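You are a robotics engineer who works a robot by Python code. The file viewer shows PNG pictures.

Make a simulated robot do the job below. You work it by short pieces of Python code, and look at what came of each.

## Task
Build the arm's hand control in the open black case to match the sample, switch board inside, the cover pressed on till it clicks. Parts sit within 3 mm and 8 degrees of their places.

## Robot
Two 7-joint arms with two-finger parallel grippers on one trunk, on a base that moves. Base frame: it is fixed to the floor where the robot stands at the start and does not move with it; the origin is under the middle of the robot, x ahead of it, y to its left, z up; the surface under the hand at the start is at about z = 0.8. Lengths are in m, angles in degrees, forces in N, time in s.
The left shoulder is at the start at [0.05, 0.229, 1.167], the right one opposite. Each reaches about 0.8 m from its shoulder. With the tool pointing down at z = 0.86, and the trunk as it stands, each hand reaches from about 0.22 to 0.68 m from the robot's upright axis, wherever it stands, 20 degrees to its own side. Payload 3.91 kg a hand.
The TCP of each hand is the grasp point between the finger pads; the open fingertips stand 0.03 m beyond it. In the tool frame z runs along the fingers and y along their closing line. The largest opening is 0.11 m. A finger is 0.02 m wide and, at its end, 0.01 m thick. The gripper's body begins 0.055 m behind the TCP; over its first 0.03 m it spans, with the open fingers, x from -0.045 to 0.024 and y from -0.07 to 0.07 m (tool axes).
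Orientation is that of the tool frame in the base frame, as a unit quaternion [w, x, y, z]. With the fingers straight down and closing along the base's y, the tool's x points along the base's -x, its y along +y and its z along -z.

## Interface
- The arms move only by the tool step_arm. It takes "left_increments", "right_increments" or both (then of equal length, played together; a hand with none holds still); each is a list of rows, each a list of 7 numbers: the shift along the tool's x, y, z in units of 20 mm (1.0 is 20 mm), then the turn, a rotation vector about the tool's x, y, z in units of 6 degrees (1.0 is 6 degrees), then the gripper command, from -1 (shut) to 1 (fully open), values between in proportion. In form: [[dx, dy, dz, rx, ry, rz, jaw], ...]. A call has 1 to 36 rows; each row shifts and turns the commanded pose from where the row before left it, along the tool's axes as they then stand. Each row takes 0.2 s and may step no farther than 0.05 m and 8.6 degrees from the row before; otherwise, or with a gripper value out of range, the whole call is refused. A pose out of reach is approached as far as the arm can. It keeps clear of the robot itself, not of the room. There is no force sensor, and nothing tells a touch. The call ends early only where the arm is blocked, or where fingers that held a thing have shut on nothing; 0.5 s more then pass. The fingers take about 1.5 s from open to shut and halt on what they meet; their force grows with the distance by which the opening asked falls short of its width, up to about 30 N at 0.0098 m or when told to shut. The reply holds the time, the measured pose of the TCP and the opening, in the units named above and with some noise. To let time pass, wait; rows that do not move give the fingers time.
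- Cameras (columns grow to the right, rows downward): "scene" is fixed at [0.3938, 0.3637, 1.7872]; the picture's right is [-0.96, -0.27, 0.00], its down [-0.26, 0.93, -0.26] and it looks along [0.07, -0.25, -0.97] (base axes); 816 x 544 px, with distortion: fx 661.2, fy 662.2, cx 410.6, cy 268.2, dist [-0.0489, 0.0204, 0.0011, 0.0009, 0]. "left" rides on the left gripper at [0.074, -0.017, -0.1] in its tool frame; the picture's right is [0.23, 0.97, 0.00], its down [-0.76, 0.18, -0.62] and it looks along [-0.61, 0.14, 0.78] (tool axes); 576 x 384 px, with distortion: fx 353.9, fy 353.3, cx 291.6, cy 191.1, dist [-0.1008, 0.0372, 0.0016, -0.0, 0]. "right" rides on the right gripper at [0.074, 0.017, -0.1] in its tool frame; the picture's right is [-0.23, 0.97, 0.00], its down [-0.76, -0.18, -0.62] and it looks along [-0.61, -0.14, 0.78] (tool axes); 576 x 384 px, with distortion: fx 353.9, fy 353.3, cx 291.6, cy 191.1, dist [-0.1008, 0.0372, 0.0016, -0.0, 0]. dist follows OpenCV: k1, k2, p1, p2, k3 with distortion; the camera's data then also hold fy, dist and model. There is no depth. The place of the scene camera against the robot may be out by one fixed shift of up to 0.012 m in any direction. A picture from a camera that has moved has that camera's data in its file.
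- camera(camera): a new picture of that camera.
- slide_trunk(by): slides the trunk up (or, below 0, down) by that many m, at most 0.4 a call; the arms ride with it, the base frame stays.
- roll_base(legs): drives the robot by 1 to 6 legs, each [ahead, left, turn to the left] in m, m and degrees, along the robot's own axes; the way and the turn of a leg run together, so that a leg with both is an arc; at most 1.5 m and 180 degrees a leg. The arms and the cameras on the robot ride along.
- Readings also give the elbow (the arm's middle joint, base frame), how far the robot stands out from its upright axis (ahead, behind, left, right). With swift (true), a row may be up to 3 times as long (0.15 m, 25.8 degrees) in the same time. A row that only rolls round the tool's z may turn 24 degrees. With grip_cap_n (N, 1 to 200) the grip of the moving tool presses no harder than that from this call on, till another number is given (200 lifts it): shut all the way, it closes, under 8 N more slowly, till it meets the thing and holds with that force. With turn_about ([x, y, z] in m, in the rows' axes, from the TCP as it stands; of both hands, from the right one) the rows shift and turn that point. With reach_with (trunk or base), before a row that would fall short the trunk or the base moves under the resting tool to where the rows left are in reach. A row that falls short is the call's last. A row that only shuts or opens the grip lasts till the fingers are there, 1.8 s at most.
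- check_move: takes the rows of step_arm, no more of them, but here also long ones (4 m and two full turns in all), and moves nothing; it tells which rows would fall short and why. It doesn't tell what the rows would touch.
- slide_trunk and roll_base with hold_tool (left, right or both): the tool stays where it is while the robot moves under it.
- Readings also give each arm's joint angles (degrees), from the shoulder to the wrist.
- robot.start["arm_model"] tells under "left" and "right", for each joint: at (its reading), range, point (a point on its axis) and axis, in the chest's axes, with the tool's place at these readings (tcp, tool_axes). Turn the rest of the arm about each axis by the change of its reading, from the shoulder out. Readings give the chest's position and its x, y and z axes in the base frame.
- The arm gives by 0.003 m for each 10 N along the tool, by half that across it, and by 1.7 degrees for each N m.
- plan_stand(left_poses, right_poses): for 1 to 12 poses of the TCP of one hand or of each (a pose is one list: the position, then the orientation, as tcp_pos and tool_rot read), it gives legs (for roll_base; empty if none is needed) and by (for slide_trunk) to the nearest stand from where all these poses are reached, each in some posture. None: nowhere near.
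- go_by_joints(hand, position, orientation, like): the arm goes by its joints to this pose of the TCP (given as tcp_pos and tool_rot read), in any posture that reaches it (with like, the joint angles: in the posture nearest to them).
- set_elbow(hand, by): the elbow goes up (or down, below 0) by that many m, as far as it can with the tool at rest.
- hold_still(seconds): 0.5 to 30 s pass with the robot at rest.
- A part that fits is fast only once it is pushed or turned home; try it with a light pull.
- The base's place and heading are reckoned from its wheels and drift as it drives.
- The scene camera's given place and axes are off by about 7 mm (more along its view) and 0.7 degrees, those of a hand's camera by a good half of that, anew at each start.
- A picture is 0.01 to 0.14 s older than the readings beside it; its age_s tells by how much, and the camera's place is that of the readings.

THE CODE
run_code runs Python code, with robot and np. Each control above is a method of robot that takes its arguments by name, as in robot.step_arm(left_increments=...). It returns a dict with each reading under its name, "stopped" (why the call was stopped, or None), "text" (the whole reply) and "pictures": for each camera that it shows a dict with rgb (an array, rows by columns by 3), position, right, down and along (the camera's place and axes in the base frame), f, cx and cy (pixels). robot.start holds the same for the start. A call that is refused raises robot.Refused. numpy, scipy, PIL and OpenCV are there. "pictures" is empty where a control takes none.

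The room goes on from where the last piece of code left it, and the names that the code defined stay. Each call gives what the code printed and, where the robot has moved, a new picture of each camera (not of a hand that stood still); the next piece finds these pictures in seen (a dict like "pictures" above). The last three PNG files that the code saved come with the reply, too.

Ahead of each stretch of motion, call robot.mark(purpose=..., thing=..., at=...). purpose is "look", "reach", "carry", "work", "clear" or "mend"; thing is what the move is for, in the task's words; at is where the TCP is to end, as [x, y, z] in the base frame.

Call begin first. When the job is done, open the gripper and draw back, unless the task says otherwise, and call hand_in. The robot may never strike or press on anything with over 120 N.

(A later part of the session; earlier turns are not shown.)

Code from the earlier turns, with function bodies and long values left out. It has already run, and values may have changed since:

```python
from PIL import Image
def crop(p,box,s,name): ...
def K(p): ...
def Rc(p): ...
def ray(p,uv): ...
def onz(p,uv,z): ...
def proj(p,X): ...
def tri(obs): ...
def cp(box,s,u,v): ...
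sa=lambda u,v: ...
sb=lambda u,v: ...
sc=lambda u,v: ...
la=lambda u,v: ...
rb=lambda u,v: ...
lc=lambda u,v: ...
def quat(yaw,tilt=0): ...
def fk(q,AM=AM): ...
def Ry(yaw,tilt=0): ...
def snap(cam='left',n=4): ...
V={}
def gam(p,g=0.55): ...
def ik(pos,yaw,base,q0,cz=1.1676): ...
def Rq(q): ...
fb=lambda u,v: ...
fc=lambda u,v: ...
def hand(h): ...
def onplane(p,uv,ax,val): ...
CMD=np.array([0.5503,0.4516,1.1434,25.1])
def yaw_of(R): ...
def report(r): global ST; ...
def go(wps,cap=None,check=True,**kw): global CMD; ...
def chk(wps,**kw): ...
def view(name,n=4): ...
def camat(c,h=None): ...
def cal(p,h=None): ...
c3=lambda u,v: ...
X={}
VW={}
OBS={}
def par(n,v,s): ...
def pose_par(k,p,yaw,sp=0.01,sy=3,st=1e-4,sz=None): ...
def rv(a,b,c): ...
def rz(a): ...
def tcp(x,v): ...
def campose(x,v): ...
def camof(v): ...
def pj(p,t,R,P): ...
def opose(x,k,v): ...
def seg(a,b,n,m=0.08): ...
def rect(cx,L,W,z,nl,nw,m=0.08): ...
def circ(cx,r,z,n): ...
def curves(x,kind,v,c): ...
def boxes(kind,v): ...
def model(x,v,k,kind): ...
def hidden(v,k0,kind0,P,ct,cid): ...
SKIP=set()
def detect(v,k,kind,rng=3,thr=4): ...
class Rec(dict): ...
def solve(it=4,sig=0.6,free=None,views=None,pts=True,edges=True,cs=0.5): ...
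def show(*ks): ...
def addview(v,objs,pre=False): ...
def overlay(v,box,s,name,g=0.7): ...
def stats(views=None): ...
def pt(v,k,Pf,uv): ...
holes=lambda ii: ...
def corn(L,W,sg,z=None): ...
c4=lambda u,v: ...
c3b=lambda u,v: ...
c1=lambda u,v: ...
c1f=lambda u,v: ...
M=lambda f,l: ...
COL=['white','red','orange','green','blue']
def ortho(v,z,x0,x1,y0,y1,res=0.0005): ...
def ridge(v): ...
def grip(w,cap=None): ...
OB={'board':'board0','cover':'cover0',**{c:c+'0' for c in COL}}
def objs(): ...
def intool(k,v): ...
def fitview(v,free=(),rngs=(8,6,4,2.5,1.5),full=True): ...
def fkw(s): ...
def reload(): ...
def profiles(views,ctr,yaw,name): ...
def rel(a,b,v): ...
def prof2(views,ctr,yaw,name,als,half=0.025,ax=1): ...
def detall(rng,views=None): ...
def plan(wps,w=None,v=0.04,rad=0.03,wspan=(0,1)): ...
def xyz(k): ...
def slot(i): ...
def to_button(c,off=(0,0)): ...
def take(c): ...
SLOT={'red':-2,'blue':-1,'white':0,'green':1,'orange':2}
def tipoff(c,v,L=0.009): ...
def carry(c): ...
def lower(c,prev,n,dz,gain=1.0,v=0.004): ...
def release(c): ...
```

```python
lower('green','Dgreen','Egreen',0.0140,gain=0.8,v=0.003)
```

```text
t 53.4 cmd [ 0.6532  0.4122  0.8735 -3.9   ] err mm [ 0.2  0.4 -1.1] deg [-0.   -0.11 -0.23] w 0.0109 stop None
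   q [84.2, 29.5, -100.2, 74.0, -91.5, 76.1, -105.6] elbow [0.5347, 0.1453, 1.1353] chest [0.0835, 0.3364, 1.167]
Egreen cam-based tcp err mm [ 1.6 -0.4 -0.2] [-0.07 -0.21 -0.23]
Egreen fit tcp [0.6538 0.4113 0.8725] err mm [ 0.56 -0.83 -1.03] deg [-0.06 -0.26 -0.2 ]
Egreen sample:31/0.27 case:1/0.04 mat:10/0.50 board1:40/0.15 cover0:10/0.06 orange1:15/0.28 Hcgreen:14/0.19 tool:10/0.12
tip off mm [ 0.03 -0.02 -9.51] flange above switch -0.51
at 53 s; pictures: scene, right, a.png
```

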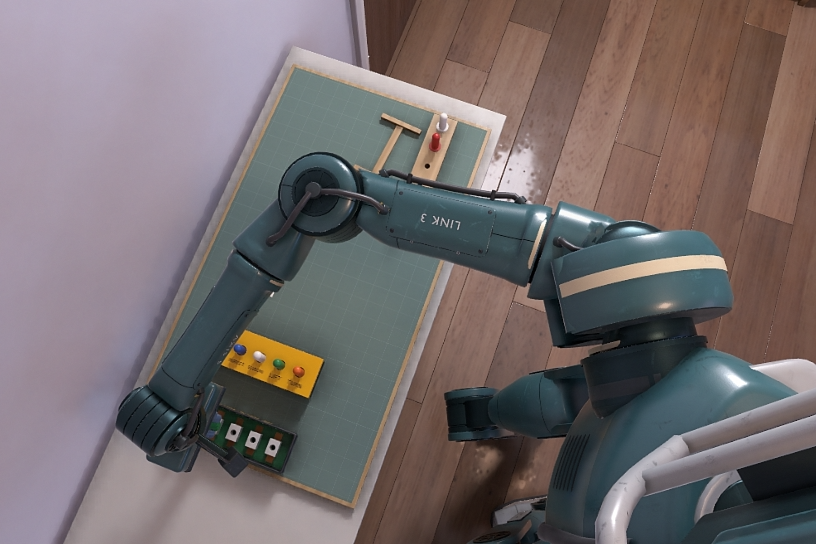

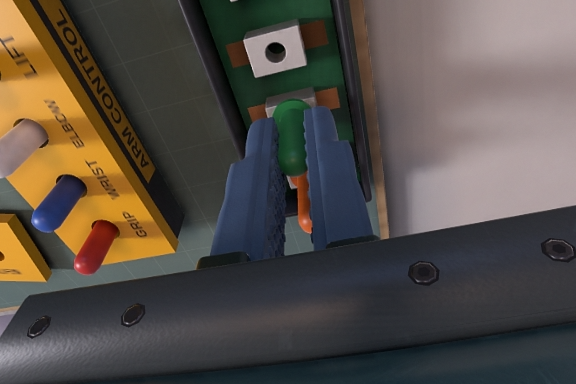

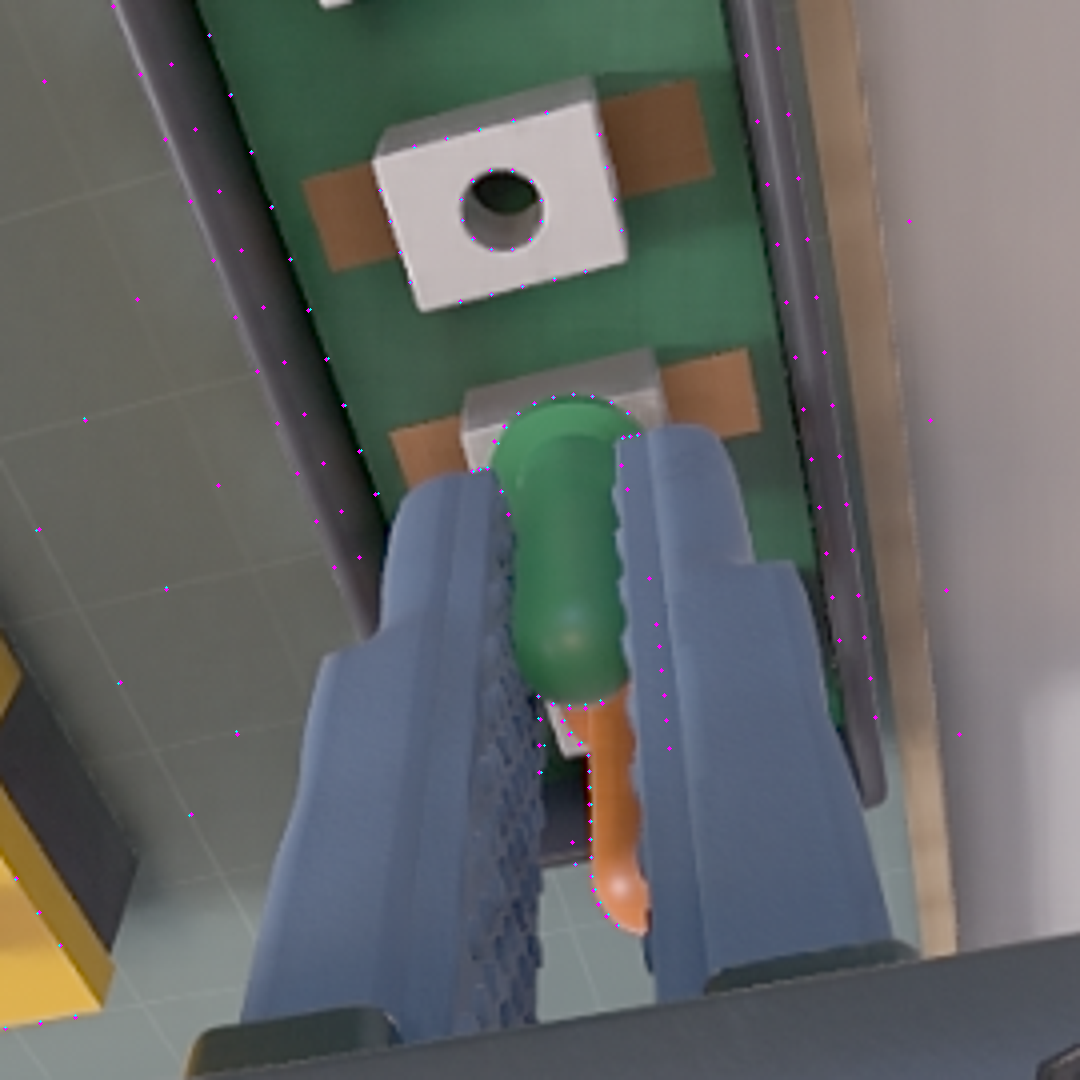

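```python
def newboard(k):
    o=OB['board'];pose_par(k,xyz(o),np.degrees(X[o+'.yaw']),sp=0.0004,sy=0.2,st=0.001,sz=0.0002);OB['board']=k
def scenefit(n,free):
    V[n]=snap('scene',4);VW[n]=dict(cam='scene',objs=[(OB['board'],'board'),('case','case')]+[(k,'button') for c,k in OB.items() if c in COL and k==c+'1'])
    for rng in(2,1.5): detall(rng,[n]);solve(3,free=free,views=[u for u in VW if any(k in free for k,_ in VW[u]['objs'])])
    stats([n]);show(*free)
release('green')
to_button('white',(-0.0003,0.0))
newboard('board2');scenefit('S7',['board2']);show('board1')
overlay('Pwhite',(100,0,460,280),3,'a.png',0.9)
```

```text
t 54.0 cmd [ 0.6532  0.4122  0.8735 -3.9   ] err mm [ 0.9  0.1 -1.6] deg [-0.12 -0.11 -0.23] w 0.0254 stop None
   q [84.1, 29.5, -100.2, 73.9, -91.5, 76.0, -105.7] elbow [0.5349, 0.1473, 1.1323] chest [0.0836, 0.3364, 1.167]
Fgreen cam-based tcp err mm [ 1.  -1.3 -0.7] [-0.16 -0.16 -0.28]
Fgreen fit tcp [0.6539 0.4112 0.8712] err mm [ 0.7  -1.   -2.29] deg [-0.05 -0.23 -0.24]
Fgreen sample:31/0.36 case:3/0.03 mat:7/0.61 board1:43/0.22 cover0:9/0.01 orange1:31/0.40 green1:46/0.13 tool:18/0.12
green1.x 653.05(0.26), green1.y 411.38(0.12), green1.z 830.82(0.55), green1.yaw -0.00(0.00), green1.rx -0.17(0.22), green1.ry -0.64(0.40)
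off mm [-0.02  0.04  0.04]
24 every row is in reach
t 59.3 cmd [  0.4657  -0.1252   0.872  -70.    ] err mm [ 0.4  1.7 -0.9] deg [-0.16 -0.03  0.04] w 0.0254 stop None
   q [91.5, 127.0, -110.8, 111.0, -98.3, 72.1, -99.3] elbow [0.1815, -0.1561, 1.1546] chest [0.0836, 0.3364, 1.1665]
Pwhite cam-based tcp err mm [ 0.4 -0.6 -1.1] [-0.14 -0.13 -0.02]
Pwhite fit tcp [ 0.4659 -0.125   0.8705] err mm [ 0.26  0.19 -1.47] deg [-0.13 -0.1  -0.05]
Pwhite rack:15/0.13 mat:29/0.12 white0:48/0.11 red0:48/0.37 tool:18/0.12
button in tool (array([ 0.0001, -0.0001, -0.0428]), array([70.0461,  0.1083,  0.1226]))
S7 board2:98/0.21 case:81/0.25 orange1:49/0.50 green1:49/0.37
board2.x 623.51(0.13), board2.y 413.71(0.13), board2.z 830.81(0.20), board2.yaw -3.80(0.14), board2.rx 0.00(0.06), board2.ry 0.00(0.06)
board1.x 623.14(0.18), board1.y 413.35(0.13), board1.z 830.78(0.35), board1.yaw -3.85(0.08), board1.rx 0.01(0.11), board1.ry -0.01(0.10)
at 59 s; pictures: scene, right, b.png, a.png
```

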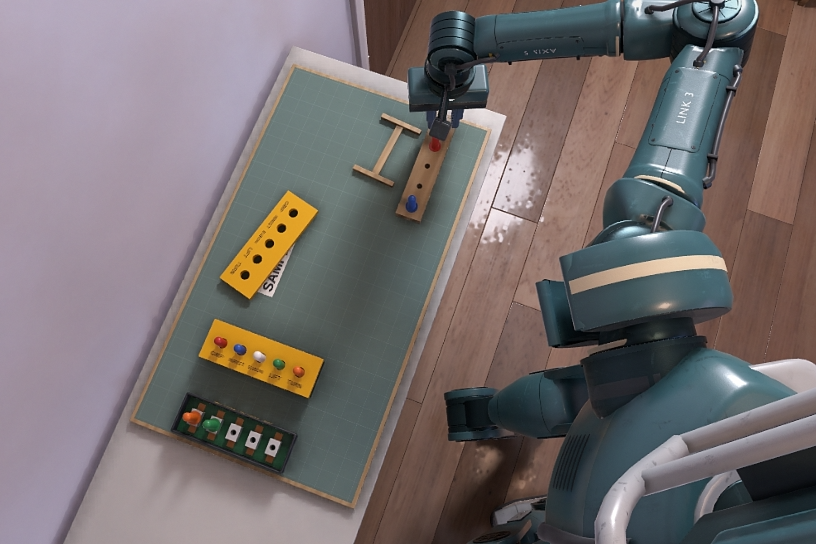

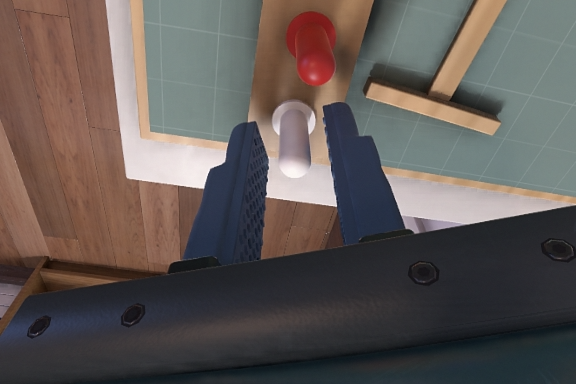

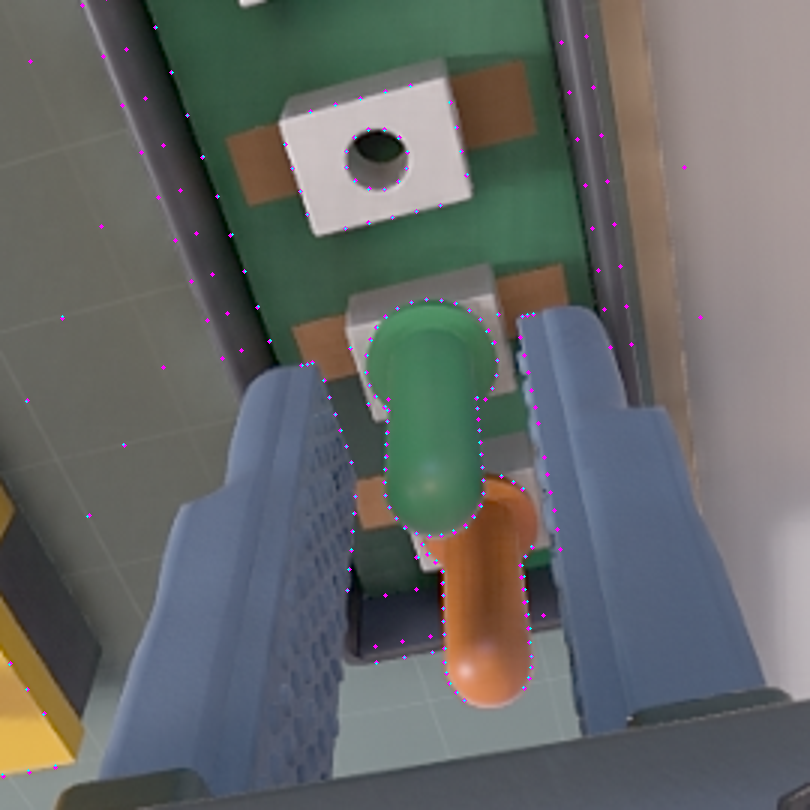

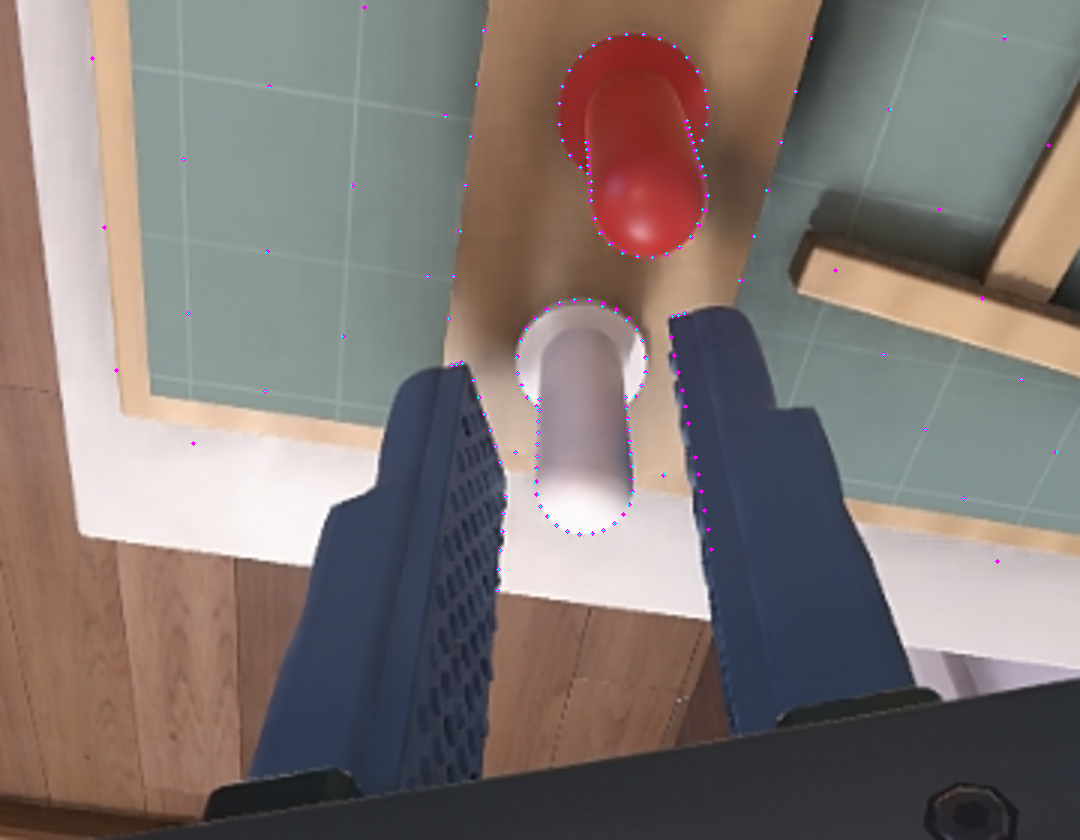

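```python
def swap(v,a,b):
    VW[v]['objs']=[(b if k==a else k,kind) for k,kind in VW[v]['objs']]
    if (v,a) in OBS: OBS[(v,b)]=OBS.pop((v,a))
pose_par('orange2',xyz('orange1'),0,sp=0.001,sy=1e-3,st=0.02,sz=0.001)
for v in('Forange','Pgreen','Ggreen','Cgreen','Dgreen'): swap(v,'orange1','orange2')
for v in('Egreen','Fgreen'): swap(v,'board1','board2')
for rng in(2,1.5): detall(rng,['Egreen','Fgreen','S7']);solve(3)
show('h','dims','board1','board2','orange2','orange1','green1','Hcgreen');stats(['Dgreen','Egreen','Fgreen','S6','S7'])
for v in('Dgreen','Egreen'): print(v,opose(X,'Hcgreen',v)[0])
a=V['S6']['img'];b=V['S7']['img'];crop(np.clip(128+3*(b-a),0,255).astype(np.uint8),(160,380,310,485),7,'a.png')
```

```text
h.x -3.14(0.11), h.y -1.71(0.08), h.z 1.26(0.16), h.rx -0.29(0.02), h.ry -0.21(0.03), h.rz 0.34(0.03)
fw 9.70(0.04), fo 1.67(0.10), pitch 29.99(0.02), bL 161.97(0.19), bW 49.95(0.07), sH 12.05(0.14), sL 15.90(0.03), sW 21.76(0.04), sR 4.02(0.01), cL 170.41(0.14), cW 58.12(0.06), cR 7.18(0.04), kL 169.59(0.05), kW 57.61(0.03), kT 2.98(0.02), rL 179.83(0.24), rW 39.89(0.05), g 25.00(0.01), uR 5.95(0.01), uH 39.18(0.07), uF 9.44(0.02), kr 1.36(0.19), kc -0.20(0.19), kD 18.04(0.49), uT 2.15(0.12)
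board1.x 623.14(0.15), board1.y 413.31(0.12), board1.z 830.77(0.30), board1.yaw -3.86(0.07), board1.rx 0.03(0.11), board1.ry -0.02(0.10)
board2.x 623.44(0.15), board2.y 413.79(0.13), board2.z 830.71(0.18), board2.yaw -3.74(0.10), board2.rx 0.01(0.06), board2.ry 0.00(0.06)
orange2.x 682.85(0.29), orange2.y 409.82(0.17), orange2.z 831.40(0.57), orange2.yaw -0.00(0.00), orange2.rx -0.06(0.21), orange2.ry -0.73(0.40)
orange1.x 683.32(0.29), orange1.y 410.49(0.16), orange1.z 830.95(0.39), orange1.yaw 0.00(0.00), orange1.rx 0.16(0.22), orange1.ry -0.19(0.46)
green1.x 653.25(0.23), green1.y 411.89(0.15), green1.z 830.98(0.43), green1.yaw -0.00(0.00), green1.rx -0.09(0.21), green1.ry -0.11(0.35)
Hcgreen.x -0.82(0.12), Hcgreen.y 0.01(0.11), Hcgreen.z -42.19(0.20), Hcgreen.yaw 0.00(0.00), Hcgreen.rx 0.31(0.33), Hcgreen.ry 0.02(0.27)
Dgreen sample:31/0.01 case:1/0.00 mat:10/0.11 board1:47/0.11 cover0:22/0.11 Hcgreen:14/0.11 tool:10/0.21 orange2:10/0.11
Egreen sample:31/0.01 case:1/0.34 mat:11/0.13 cover0:10/0.02 orange1:15/0.13 Hcgreen:13/0.13 tool:11/0.12 board2:40/0.07
Fgreen sample:30/0.00 case:4/0.35 mat:7/0.00 cover0:10/0.09 orange1:30/0.15 green1:46/0.14 tool:18/0.13 board2:44/0.06
S6 board1:158/0.17 case:83/0.29 sample:68/0.12
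S7 board2:106/0.24 case:81/0.26 orange1:49/0.23 green1:49/0.22
Dgreen [0.6525 0.4115 0.8438]
Egreen [0.6532 0.4119 0.8309]
at 59 s; pictures: a.png
```

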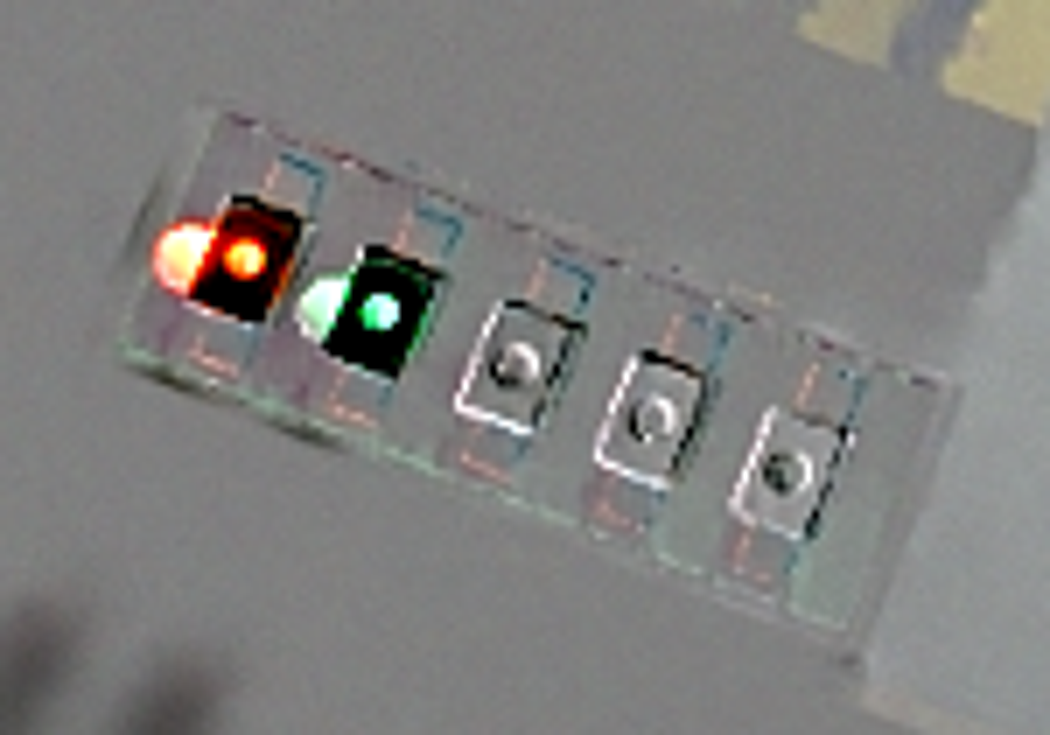

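```python
ERR=np.array([0.0004,-0.0002,0])
take('white');carry('white')
```

```text
t 60.0 cmd [  0.4657  -0.1252   0.872  -70.    ] err mm [ 0.4  1.8 -1. ] deg [-0.16 -0.03  0.04] w 0.0106 stop None
   q [91.5, 127.0, -110.8, 111.0, -98.3, 72.1, -99.3] elbow [0.1815, -0.1561, 1.1546] chest [0.0836, 0.3364, 1.1665]
Gwhite cam-based tcp err mm [ 0.4 -0.5 -1.1] [-0.14 -0.14 -0.02]
Gwhite fit tcp [ 0.4659 -0.1249  0.8706] err mm [ 0.25  0.24 -1.45] deg [-0.13 -0.14 -0.03]
Gwhite rack:16/0.12 mat:33/0.11 Hgwhite:13/0.22 red0:48/0.31 tool:11/0.13
Hgwhite.x -0.06(0.16), Hgwhite.y -0.40(0.22), Hgwhite.z -42.70(0.20), Hgwhite.yaw -0.00(0.00), Hgwhite.rx -0.72(0.73), Hgwhite.ry 0.43(0.41)
26 every row is in reach
t 65.6 cmd [ 0.6231  0.4144  0.8964 -3.9   ] err mm [ 1.1 -0.7 -1.8] deg [ 0.    0.   -0.23] w 0.0106 stop None
   q [84.7, 32.1, -97.0, 82.9, -93.3, 79.7, -99.4] elbow [0.5388, 0.1339, 1.1416] chest [0.0847, 0.3371, 1.1681]
Cwhite cam-based tcp err mm [ 1.5 -1.  -1.2] [-0.03 -0.   -0.16]
Cwhite fit tcp [0.6242 0.4137 0.8954] err mm [ 1.07 -0.7  -1.01] deg [-0.03  0.03 -0.2 ]
Cwhite sample:31/0.02 case:2/0.21 mat:11/0.11 board2:58/0.12 cover0:36/0.12 Hcwhite:12/0.33 green1:6/0.30 tool:11/0.12
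Hcwhite.x -0.07(0.17), Hcwhite.y -0.21(0.26), Hcwhite.z -42.68(0.20), Hcwhite.yaw 0.00(0.00), Hcwhite.rx -0.17(0.50), Hcwhite.ry 0.39(0.37)
board2.x 623.44(0.14), board2.y 413.77(0.12), board2.z 830.71(0.17), board2.yaw -3.73(0.08), board2.rx 0.01(0.06), board2.ry 0.00(0.06)
tip off mm [ 0.57 -0.35 13.02]
at 66 s; pictures: scene, right, a.png
```

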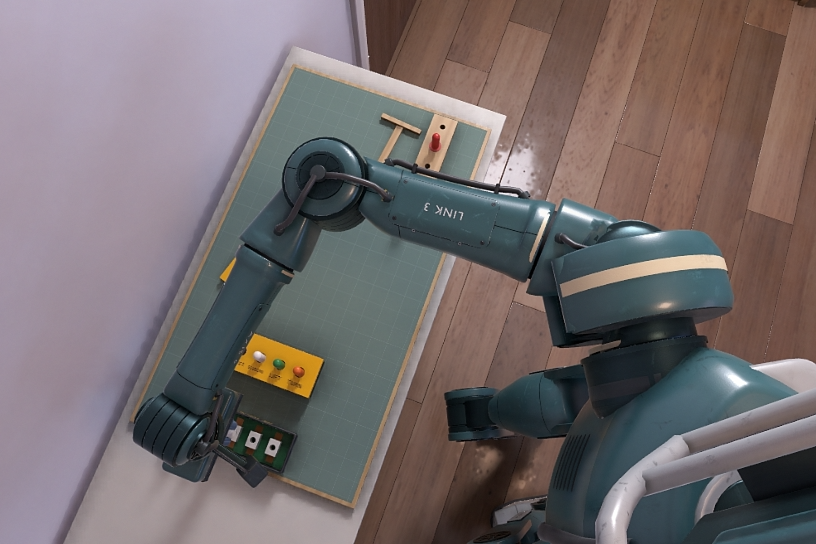

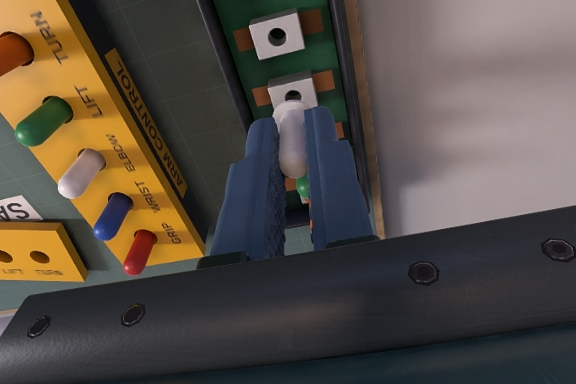

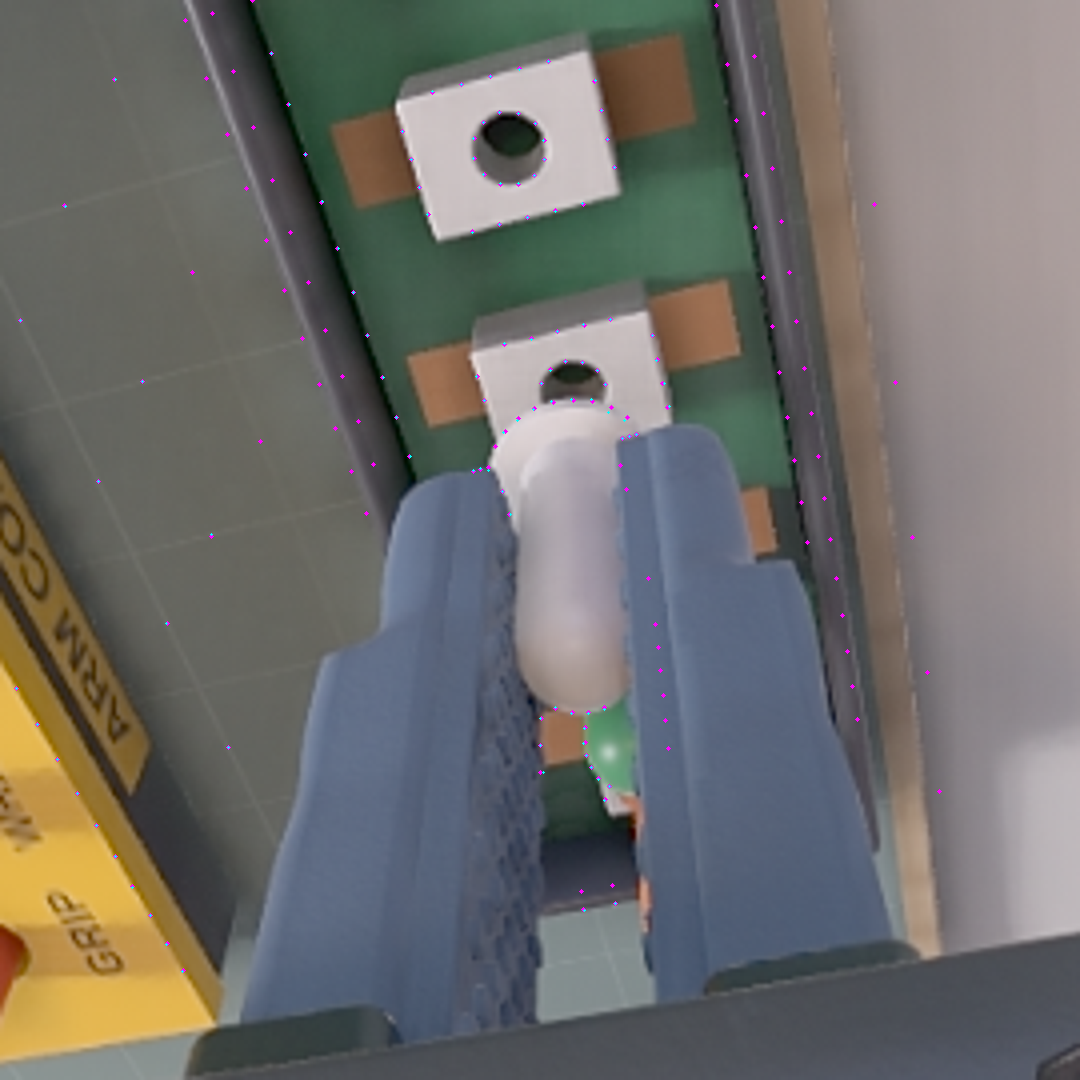

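```python
def seat(c,gain=0.7):
    k=OB[c];par(k+'.y',-0.00003,0.00005);par(k+'.rx',0,0.002);solve(3,free=[k],views=['C'+c])
    lower(c,'C'+c,'D'+c,tipoff(c,'C'+c,0)[2]-0.0135,gain=gain)
    e=tipoff(c,'D'+c);assert np.hypot(e[0],e[1])<0.001
    lower(c,'D'+c,'E'+c,tipoff(c,'D'+c,0)[2]+0.001,gain=0.6,v=0.0025)
seat('white')
```

```text
t 66.5 cmd [ 0.6228  0.4145  0.8879 -3.9   ] err mm [ 0.7  1.4 -2. ] deg [ 0.    0.11 -0.11] w 0.0106 stop None
   q [83.8, 31.7, -97.3, 82.3, -93.8, 78.8, -99.5] elbow [0.537, 0.1337, 1.1357] chest [0.0848, 0.3372, 1.1681]
Dwhite cam-based tcp err mm [ 0.6  1.4 -1.1] [ 0.03  0.03 -0.19]
Dwhite fit tcp [0.624  0.4147 0.8871] err mm [ 1.24  0.25 -0.83] deg [ 0.01  0.1  -0.15]
Dwhite sample:29/0.02 mat:11/0.01 board2:49/0.11 cover0:24/0.11 Hcwhite:13/0.25 green1:9/0.27 tool:11/0.13
tip off mm [0.28 0.94 4.69] flange above switch 13.69
t 68.0 cmd [ 0.6226  0.4139  0.8732 -3.9   ] err mm [ 0.9  0.8 -0.6] deg [ 0.    0.   -0.23] w 0.0106 stop None
   q [82.5, 31.5, -97.8, 81.8, -94.8, 77.5, -99.5] elbow [0.5371, 0.1321, 1.1319] chest [0.0843, 0.337, 1.1681]
Ewhite cam-based tcp err mm [-0.3 -1.2  1.1] [ 0.11 -0.04 -0.23]
Ewhite fit tcp [0.6232 0.4138 0.8739] err mm [ 0.63 -0.09  0.65] deg [ 0.05  0.06 -0.24]
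Ewhite sample:26/0.11 mat:11/0.26 board2:40/0.11 cover0:12/0.13 Hcwhite:13/0.25 green1:14/0.21 tool:11/0.12
tip off mm [-0.47  0.07 -8.52] flange above switch 0.48
at 68 s; pictures: scene, right, a.png
```

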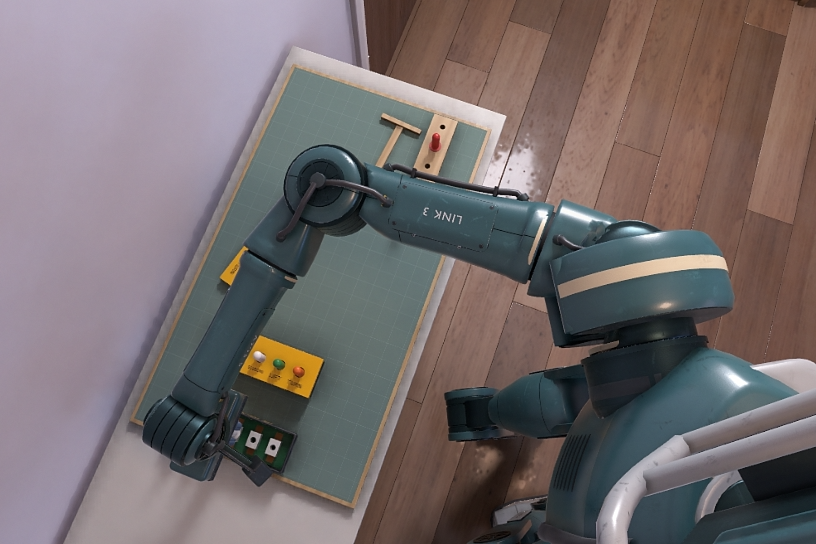

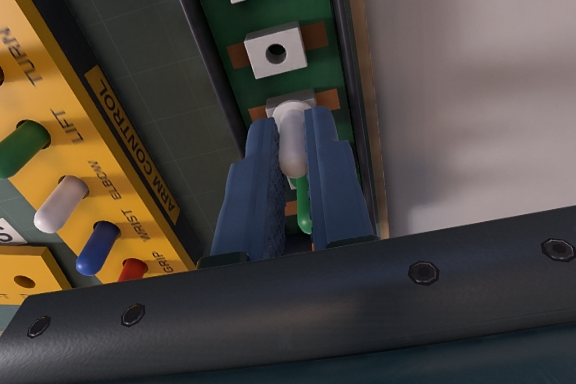

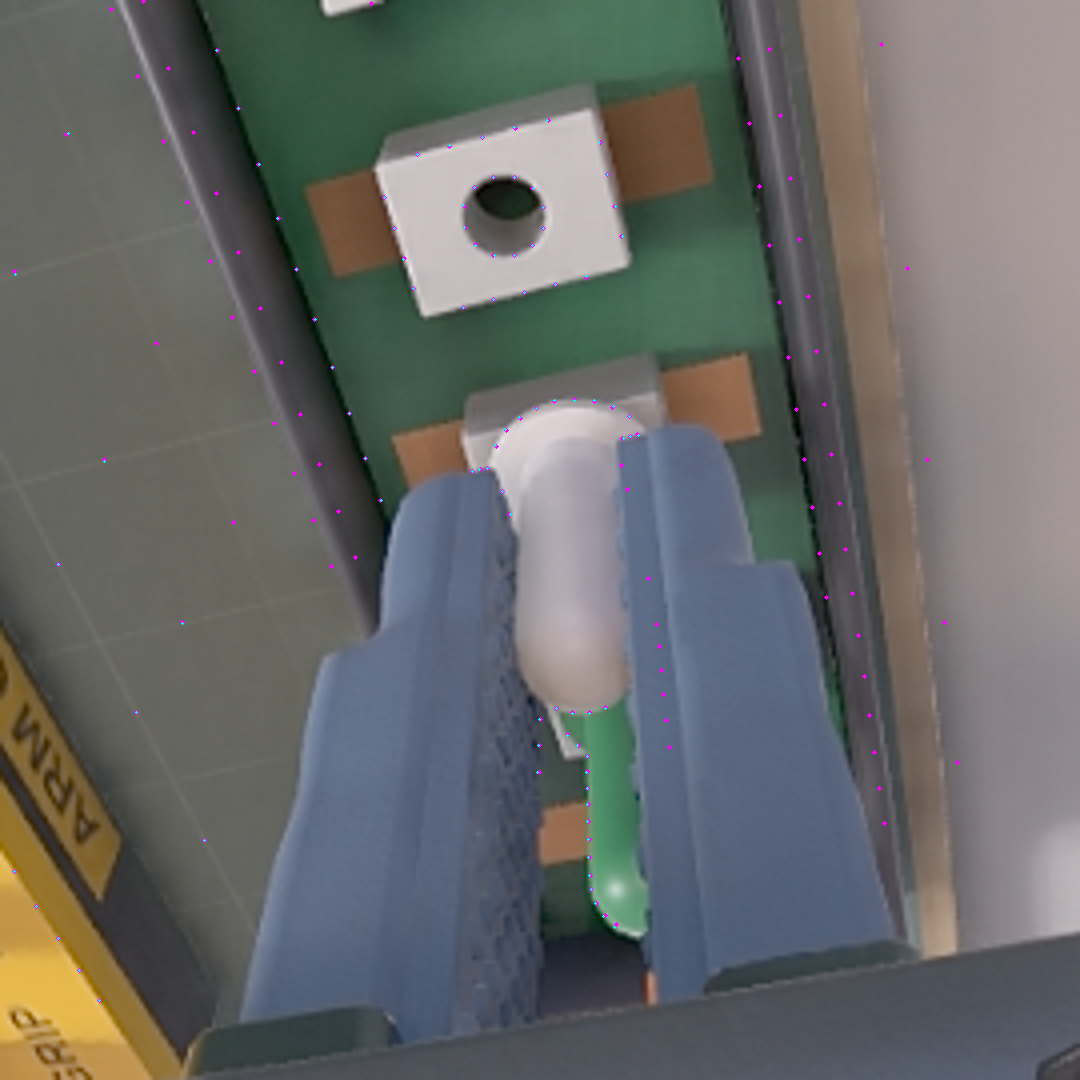

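```python
newboard('board3')
release('white')
to_button('blue',(-0.0003,0.0003))
scenefit('S8',['board3','Fwhite','white1'])
overlay('Pblue',(100,0,460,280),3,'a.png',0.9)
```

```text
t 68.9 cmd [ 0.6226  0.4139  0.8732 -3.9   ] err mm [ 1.6  0.8 -2.2] deg [ 0.    0.   -0.23] w 0.0254 stop None
   q [82.3, 31.5, -97.9, 81.7, -94.9, 77.3, -99.6] elbow [0.5349, 0.1356, 1.1255] chest [0.0846, 0.3371, 1.168]
Fwhite cam-based tcp err mm [ 1.3 -0.6 -0.7] [ 0.05 -0.06 -0.12]
Fwhite fit tcp [0.6241 0.4131 0.8717] err mm [ 1.5  -0.77 -1.54] deg [ 0.    0.03 -0.26]
Fwhite sample:26/0.11 mat:9/0.26 board3:45/0.14 cover0:10/0.12 white1:49/0.17 orange1:1/0.03 green1:31/0.27 tool:18/0.08 case:1/0.01
white1.x 622.98(0.25), white1.y 413.71(0.11), white1.z 831.37(0.54), white1.yaw -0.00(0.00), white1.rx -0.15(0.22), white1.ry 0.25(0.38)
off mm [-0.46 -0.06  0.66]
20 every row is in reach
t 73.2 cmd [  0.4753   0.0191   0.872  -70.    ] err mm [ 0.6  0.7 -1.9] deg [ 0.07  0.09 -0.3 ] w 0.0254 stop None
   q [82.9, 112.4, -108.6, 128.6, -104.1, 68.9, -66.1] elbow [0.2602, -0.1584, 1.173] chest [0.0843, 0.3363, 1.1665]
Pblue cam-based tcp err mm [ 0.1 -0.7 -1. ] [ 0.06  0.01 -0.29]
Pblue fit tcp [0.4758 0.0188 0.8701] err mm [ 0.55 -0.25 -1.87] deg [-0.01  0.04 -0.3 ]
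Pblue rack:16/0.24 mat:44/0.13 blue0:48/0.12 tool:18/0.12
button in tool (array([-0.    , -0.0002, -0.0422]), array([70.3008, -0.0624, -0.0208]))
S8 board3:82/0.24 case:80/0.37 white1:47/0.13 orange1:49/0.12 green1:47/0.12
board3.x 623.20(0.10), board3.y 413.71(0.08), board3.z 830.65(0.18), board3.yaw -3.68(0.09), board3.rx 0.01(0.06), board3.ry 0.01(0.06)
Fwhite.w 0.07(0.14), Fwhite.x 0.11(0.12), Fwhite.rx -0.01(0.05), Fwhite.y -0.61(0.06), Fwhite.ry 0.01(0.06), Fwhite.z 0.45(0.14), Fwhite.rz -0.04(0.04)
white1.x 622.80(0.18), white1.y 413.68(0.10), white1.z 831.34(0.37), white1.yaw -0.00(0.00), white1.rx -0.14(0.21), white1.ry 0.18(0.31)
at 73 s; pictures: scene, right, b.png, a.png
```

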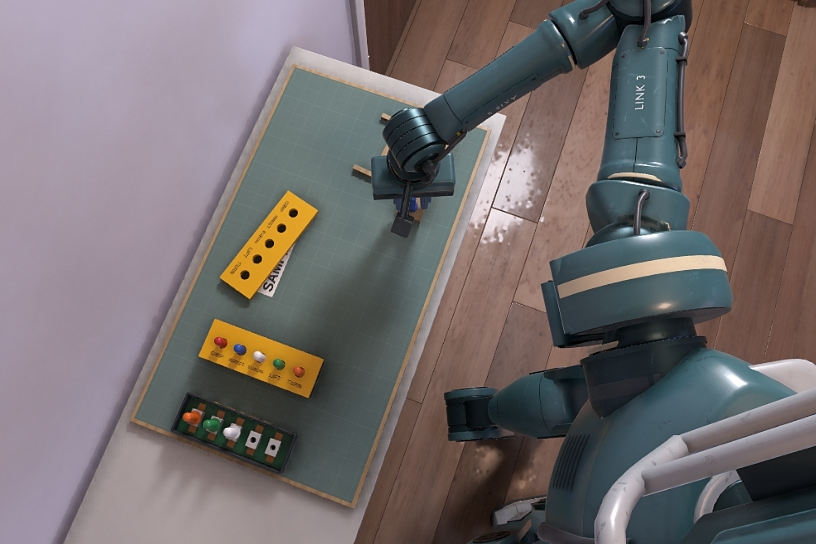

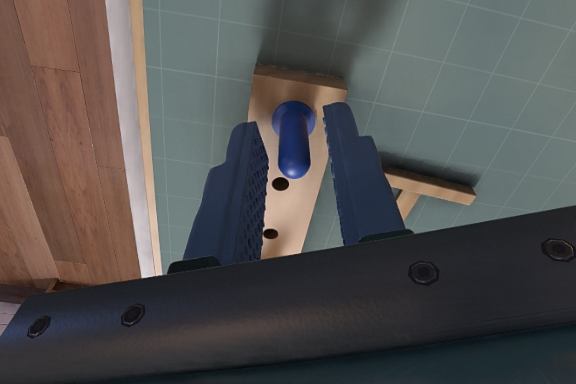

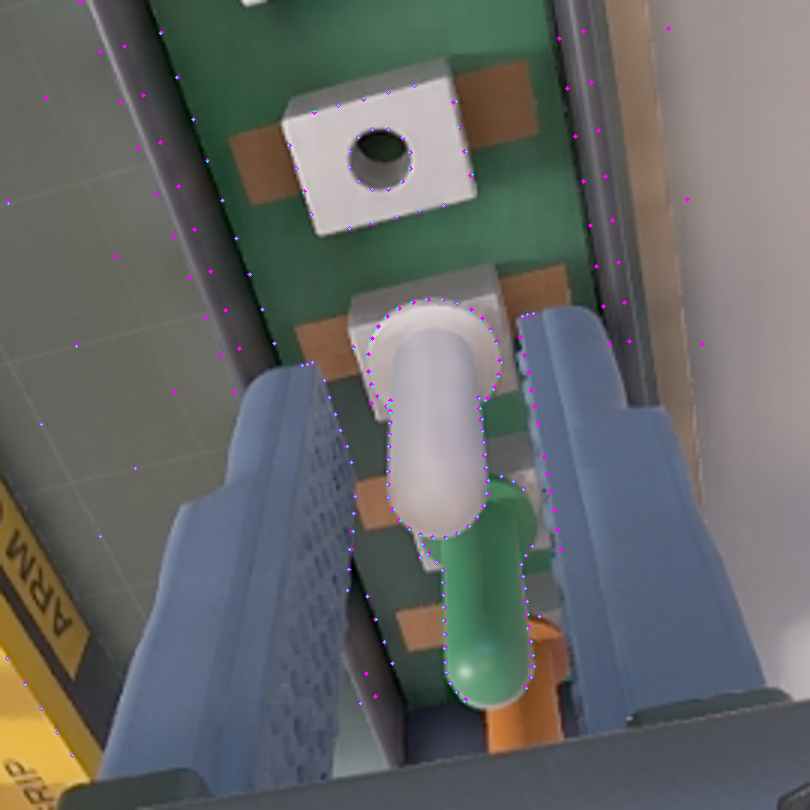

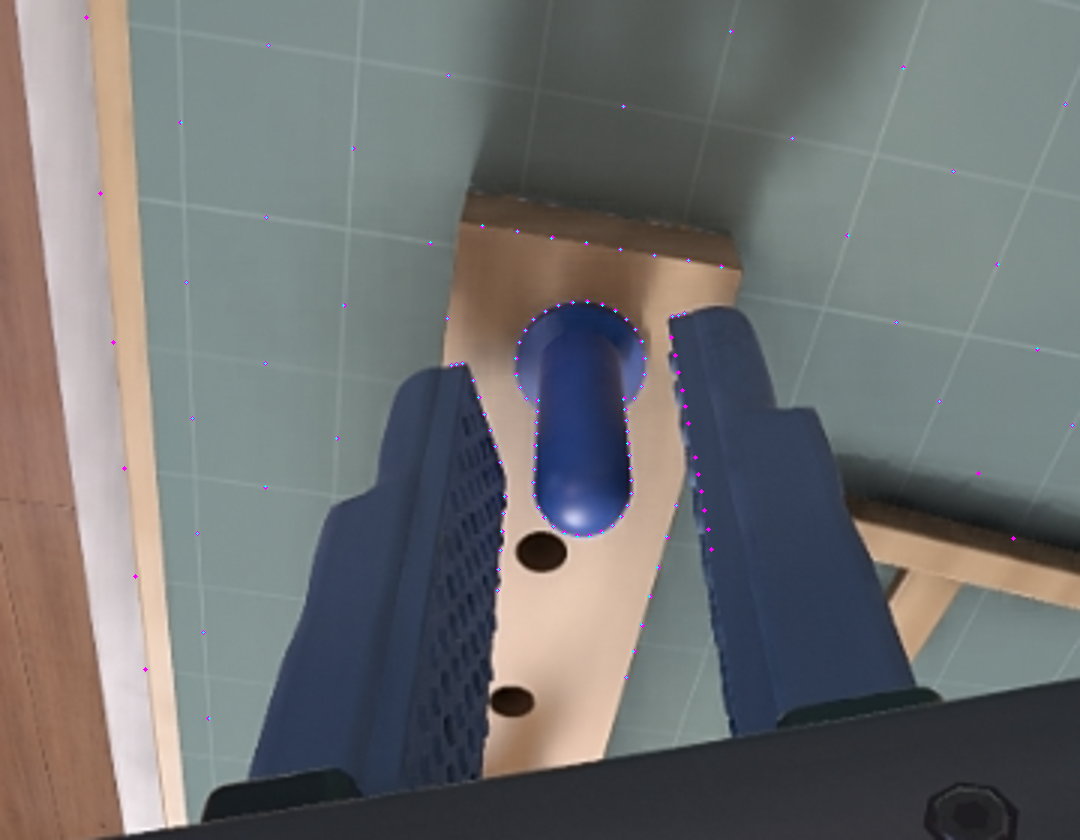

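```python
ERR=np.array([0.0008,-0.0003,0])
take('blue');carry('blue');seat('blue',gain=0.6)
```

```text
t 74.0 cmd [  0.4753   0.0191   0.872  -70.    ] err mm [ 0.4 -0.1 -1. ] deg [ 0.07  0.09 -0.3 ] w 0.0107 stop None
   q [85.8, 112.8, -110.7, 128.6, -104.5, 70.0, -66.5] elbow [0.2599, -0.1638, 1.1677] chest [0.0842, 0.3355, 1.1679]
Gblue cam-based tcp err mm [ 1.8 -1.8 -1.5] [ 0.02 -0.04 -0.36]
Gblue fit tcp [0.4757 0.0187 0.8709] err mm [ 0.44 -0.37 -1.13] deg [ 0.04  0.04 -0.31]
Gblue rack:11/0.12 mat:49/0.13 Hgblue:11/0.13 tool:10/0.08
Hgblue.x -0.12(0.15), Hgblue.y 0.15(0.26), Hgblue.z -42.25(0.20), Hgblue.yaw -0.00(0.00), Hgblue.rx -0.29(0.74), Hgblue.ry -0.22(0.49)
22 every row is in reach
t 78.8 cmd [ 0.5926  0.4158  0.8959 -3.9   ] err mm [-0.1  0.3 -2.1] deg [ 0.12  0.11 -0.23] w 0.0107 stop None
   q [83.7, 33.2, -96.1, 90.0, -95.2, 80.5, -93.3] elbow [0.5348, 0.1239, 1.136] chest [0.0842, 0.3354, 1.1676]
Cblue cam-based tcp err mm [ 0.8 -0.2 -1.8] [ 0.18 -0.01 -0.18]
Cblue fit tcp [0.5929 0.416  0.8946] err mm [ 0.36  0.2  -1.25] deg [ 0.06  0.1  -0.19]
Cblue sample:35/0.07 case:4/1.18 mat:18/0.16 board3:54/0.12 cover0:15/0.12 white1:7/0.24 Hcblue:13/0.16 tool:11/0.25
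Hcblue.x -0.23(0.15), Hcblue.y 0.19(0.19), Hcblue.z -42.27(0.20), Hcblue.yaw 0.00(0.00), Hcblue.rx -0.14(0.45), Hcblue.ry -0.22(0.40)
board3.x 623.22(0.14), board3.y 413.70(0.12), board3.z 830.65(0.18), board3.yaw -3.63(0.08), board3.rx 0.01(0.06), board3.ry 0.01(0.06)
tip off mm [-0.61  0.61 12.72]
t 79.8 cmd [ 0.593   0.4155  0.8877 -3.9   ] err mm [1.2 1.5 0.6] deg [ 0.12  0.11 -0.23] w 0.0107 stop None
   q [83.0, 33.0, -96.4, 89.3, -95.8, 79.7, -93.6] elbow [0.5333, 0.1278, 1.1308] chest [0.0842, 0.3354, 1.1675]
Dblue cam-based tcp err mm [ 1.9 -0.6  0.1] [ 0.01 -0.07 -0.21]
Dblue fit tcp [0.594  0.416  0.8869] err mm [ 1.03  0.46 -0.84] deg [ 0.1   0.1  -0.17]
Dblue sample:32/0.02 case:4/1.10 mat:13/0.19 board3:47/0.09 cover0:7/0.34 white1:9/0.25 Hcblue:14/0.37 tool:11/0.25
tip off mm [0.42 0.47 4.91] flange above switch 13.91
t 81.2 cmd [ 0.5927  0.4152  0.8728 -3.9   ] err mm [ 1.2 -0.7  1. ] deg [ 0.12  0.11 -0.23] w 0.0107 stop None
   q [81.7, 32.9, -96.9, 88.7, -96.8, 78.4, -93.8] elbow [0.5365, 0.1266, 1.1291] chest [0.0838, 0.3353, 1.1676]
Eblue cam-based tcp err mm [ 2.  -3.   0.6] [ 0.03  0.02 -0.14]
Eblue fit tcp [0.5933 0.4154 0.8747] err mm [0.57 0.16 1.93] deg [ 0.09  0.07 -0.24]
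Eblue sample:27/0.22 case:2/0.58 mat:13/0.49 board3:37/0.15 cover0:2/0.40 white1:13/0.17 Hcblue:14/0.25 tool:11/0.13
tip off mm [-0.27 -0.12 -7.22] flange above switch 1.78
at 81 s; pictures: scene, right, a.png
```

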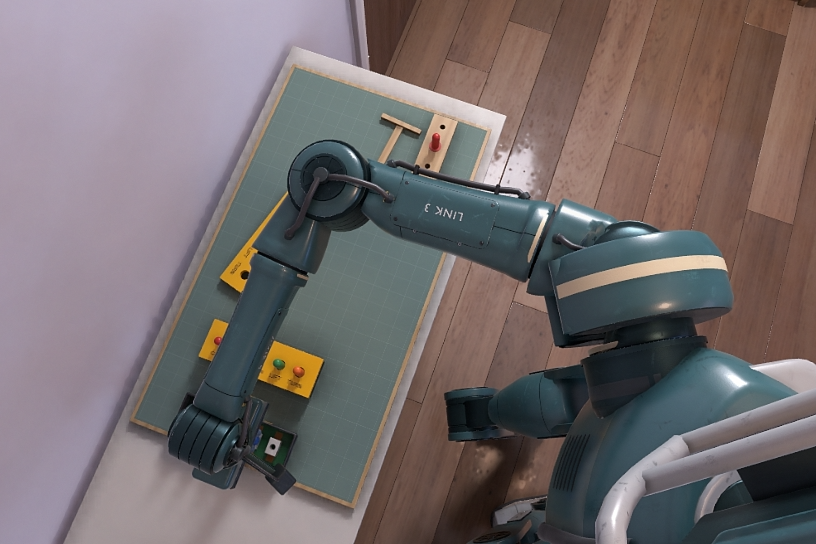

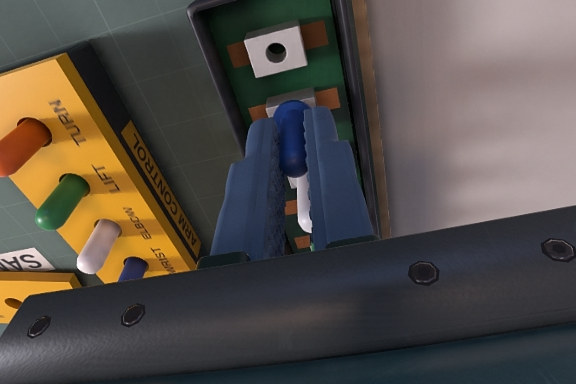

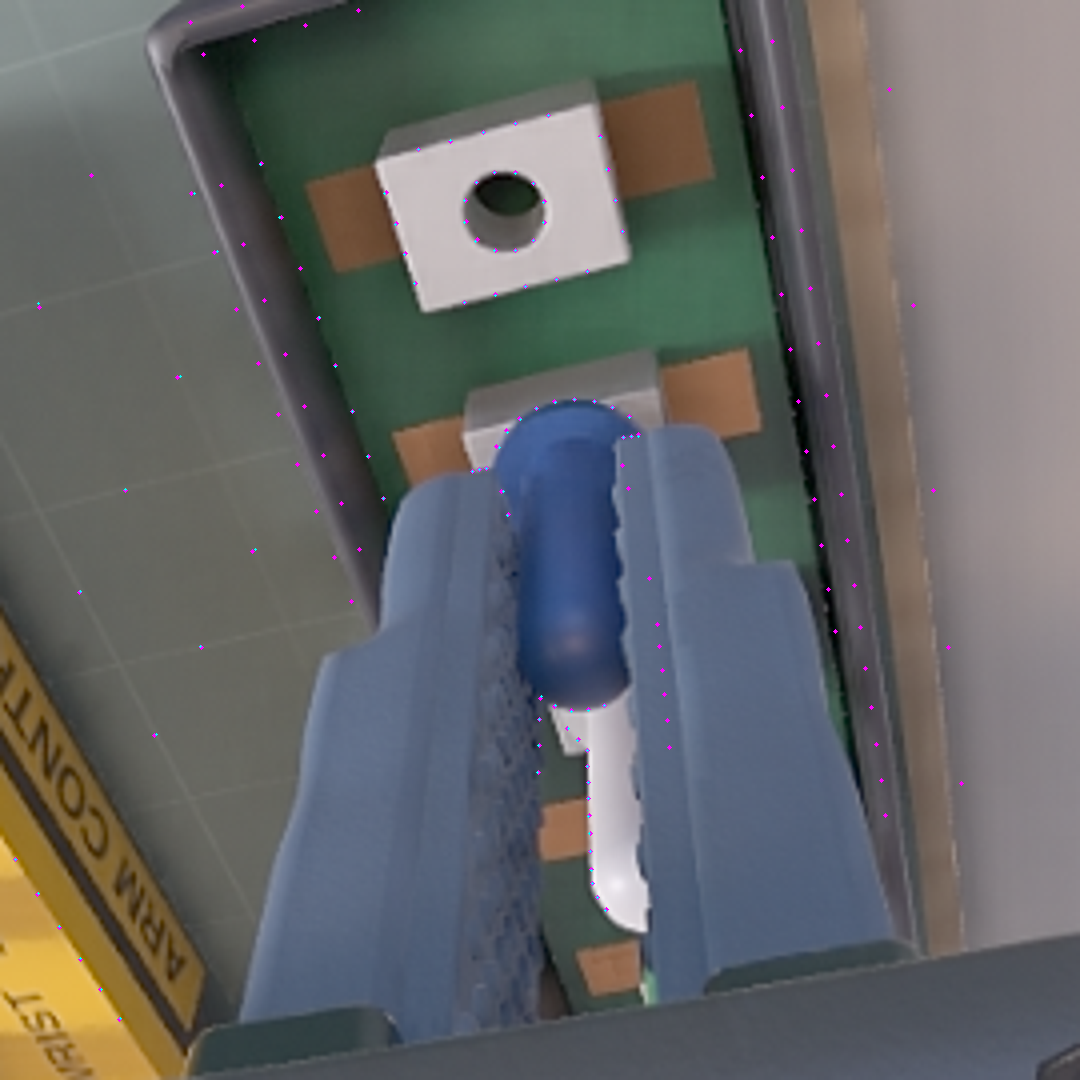

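```python
newboard('board4');swap('Eblue','board3','board4')
VW['Eblue']['objs']=[o for o in VW['Eblue']['objs'] if o[0] not in('white1','green1','orange1','case')]
for k in('white1','green1','orange1','case'): OBS.pop(('Eblue',k),None)
par('Hcblue.z',-0.0426,0.0005)
fitview('Eblue',free=['board4','Hcblue'],rngs=(2.5,1.5),full=False);show('board4','Hcblue');print(tipoff('blue','Eblue',0)*1000)
im=np.hstack([np.array(Image.fromarray(gam(V['E'+c],0.7)).crop((255,80,330,135)).resize((450,330),Image.BICUBIC)) for c in('green','white','blue')]);Image.fromarray(im).save('a.png')
```

```text
Eblue fit tcp [0.5935 0.4148 0.8741] err mm [ 0.79 -0.44  1.27] deg [ 0.09  0.05 -0.25]
Eblue sample:26/0.02 mat:15/0.31 cover0:2/0.06 Hcblue:14/0.11 tool:11/0.13 board4:55/0.11
board4.x 623.30(0.15), board4.y 413.31(0.15), board4.z 830.67(0.18), board4.yaw -3.46(0.11), board4.rx 0.01(0.06), board4.ry 0.00(0.06)
Hcblue.x 0.09(0.17), Hcblue.y -0.01(0.05), Hcblue.z -42.87(0.39), Hcblue.yaw -0.00(0.00), Hcblue.rx -0.02(0.11), Hcblue.ry -0.02(0.31)
[ 0.1894 -0.2647  0.5283]
at 81 s; pictures: a.png
```

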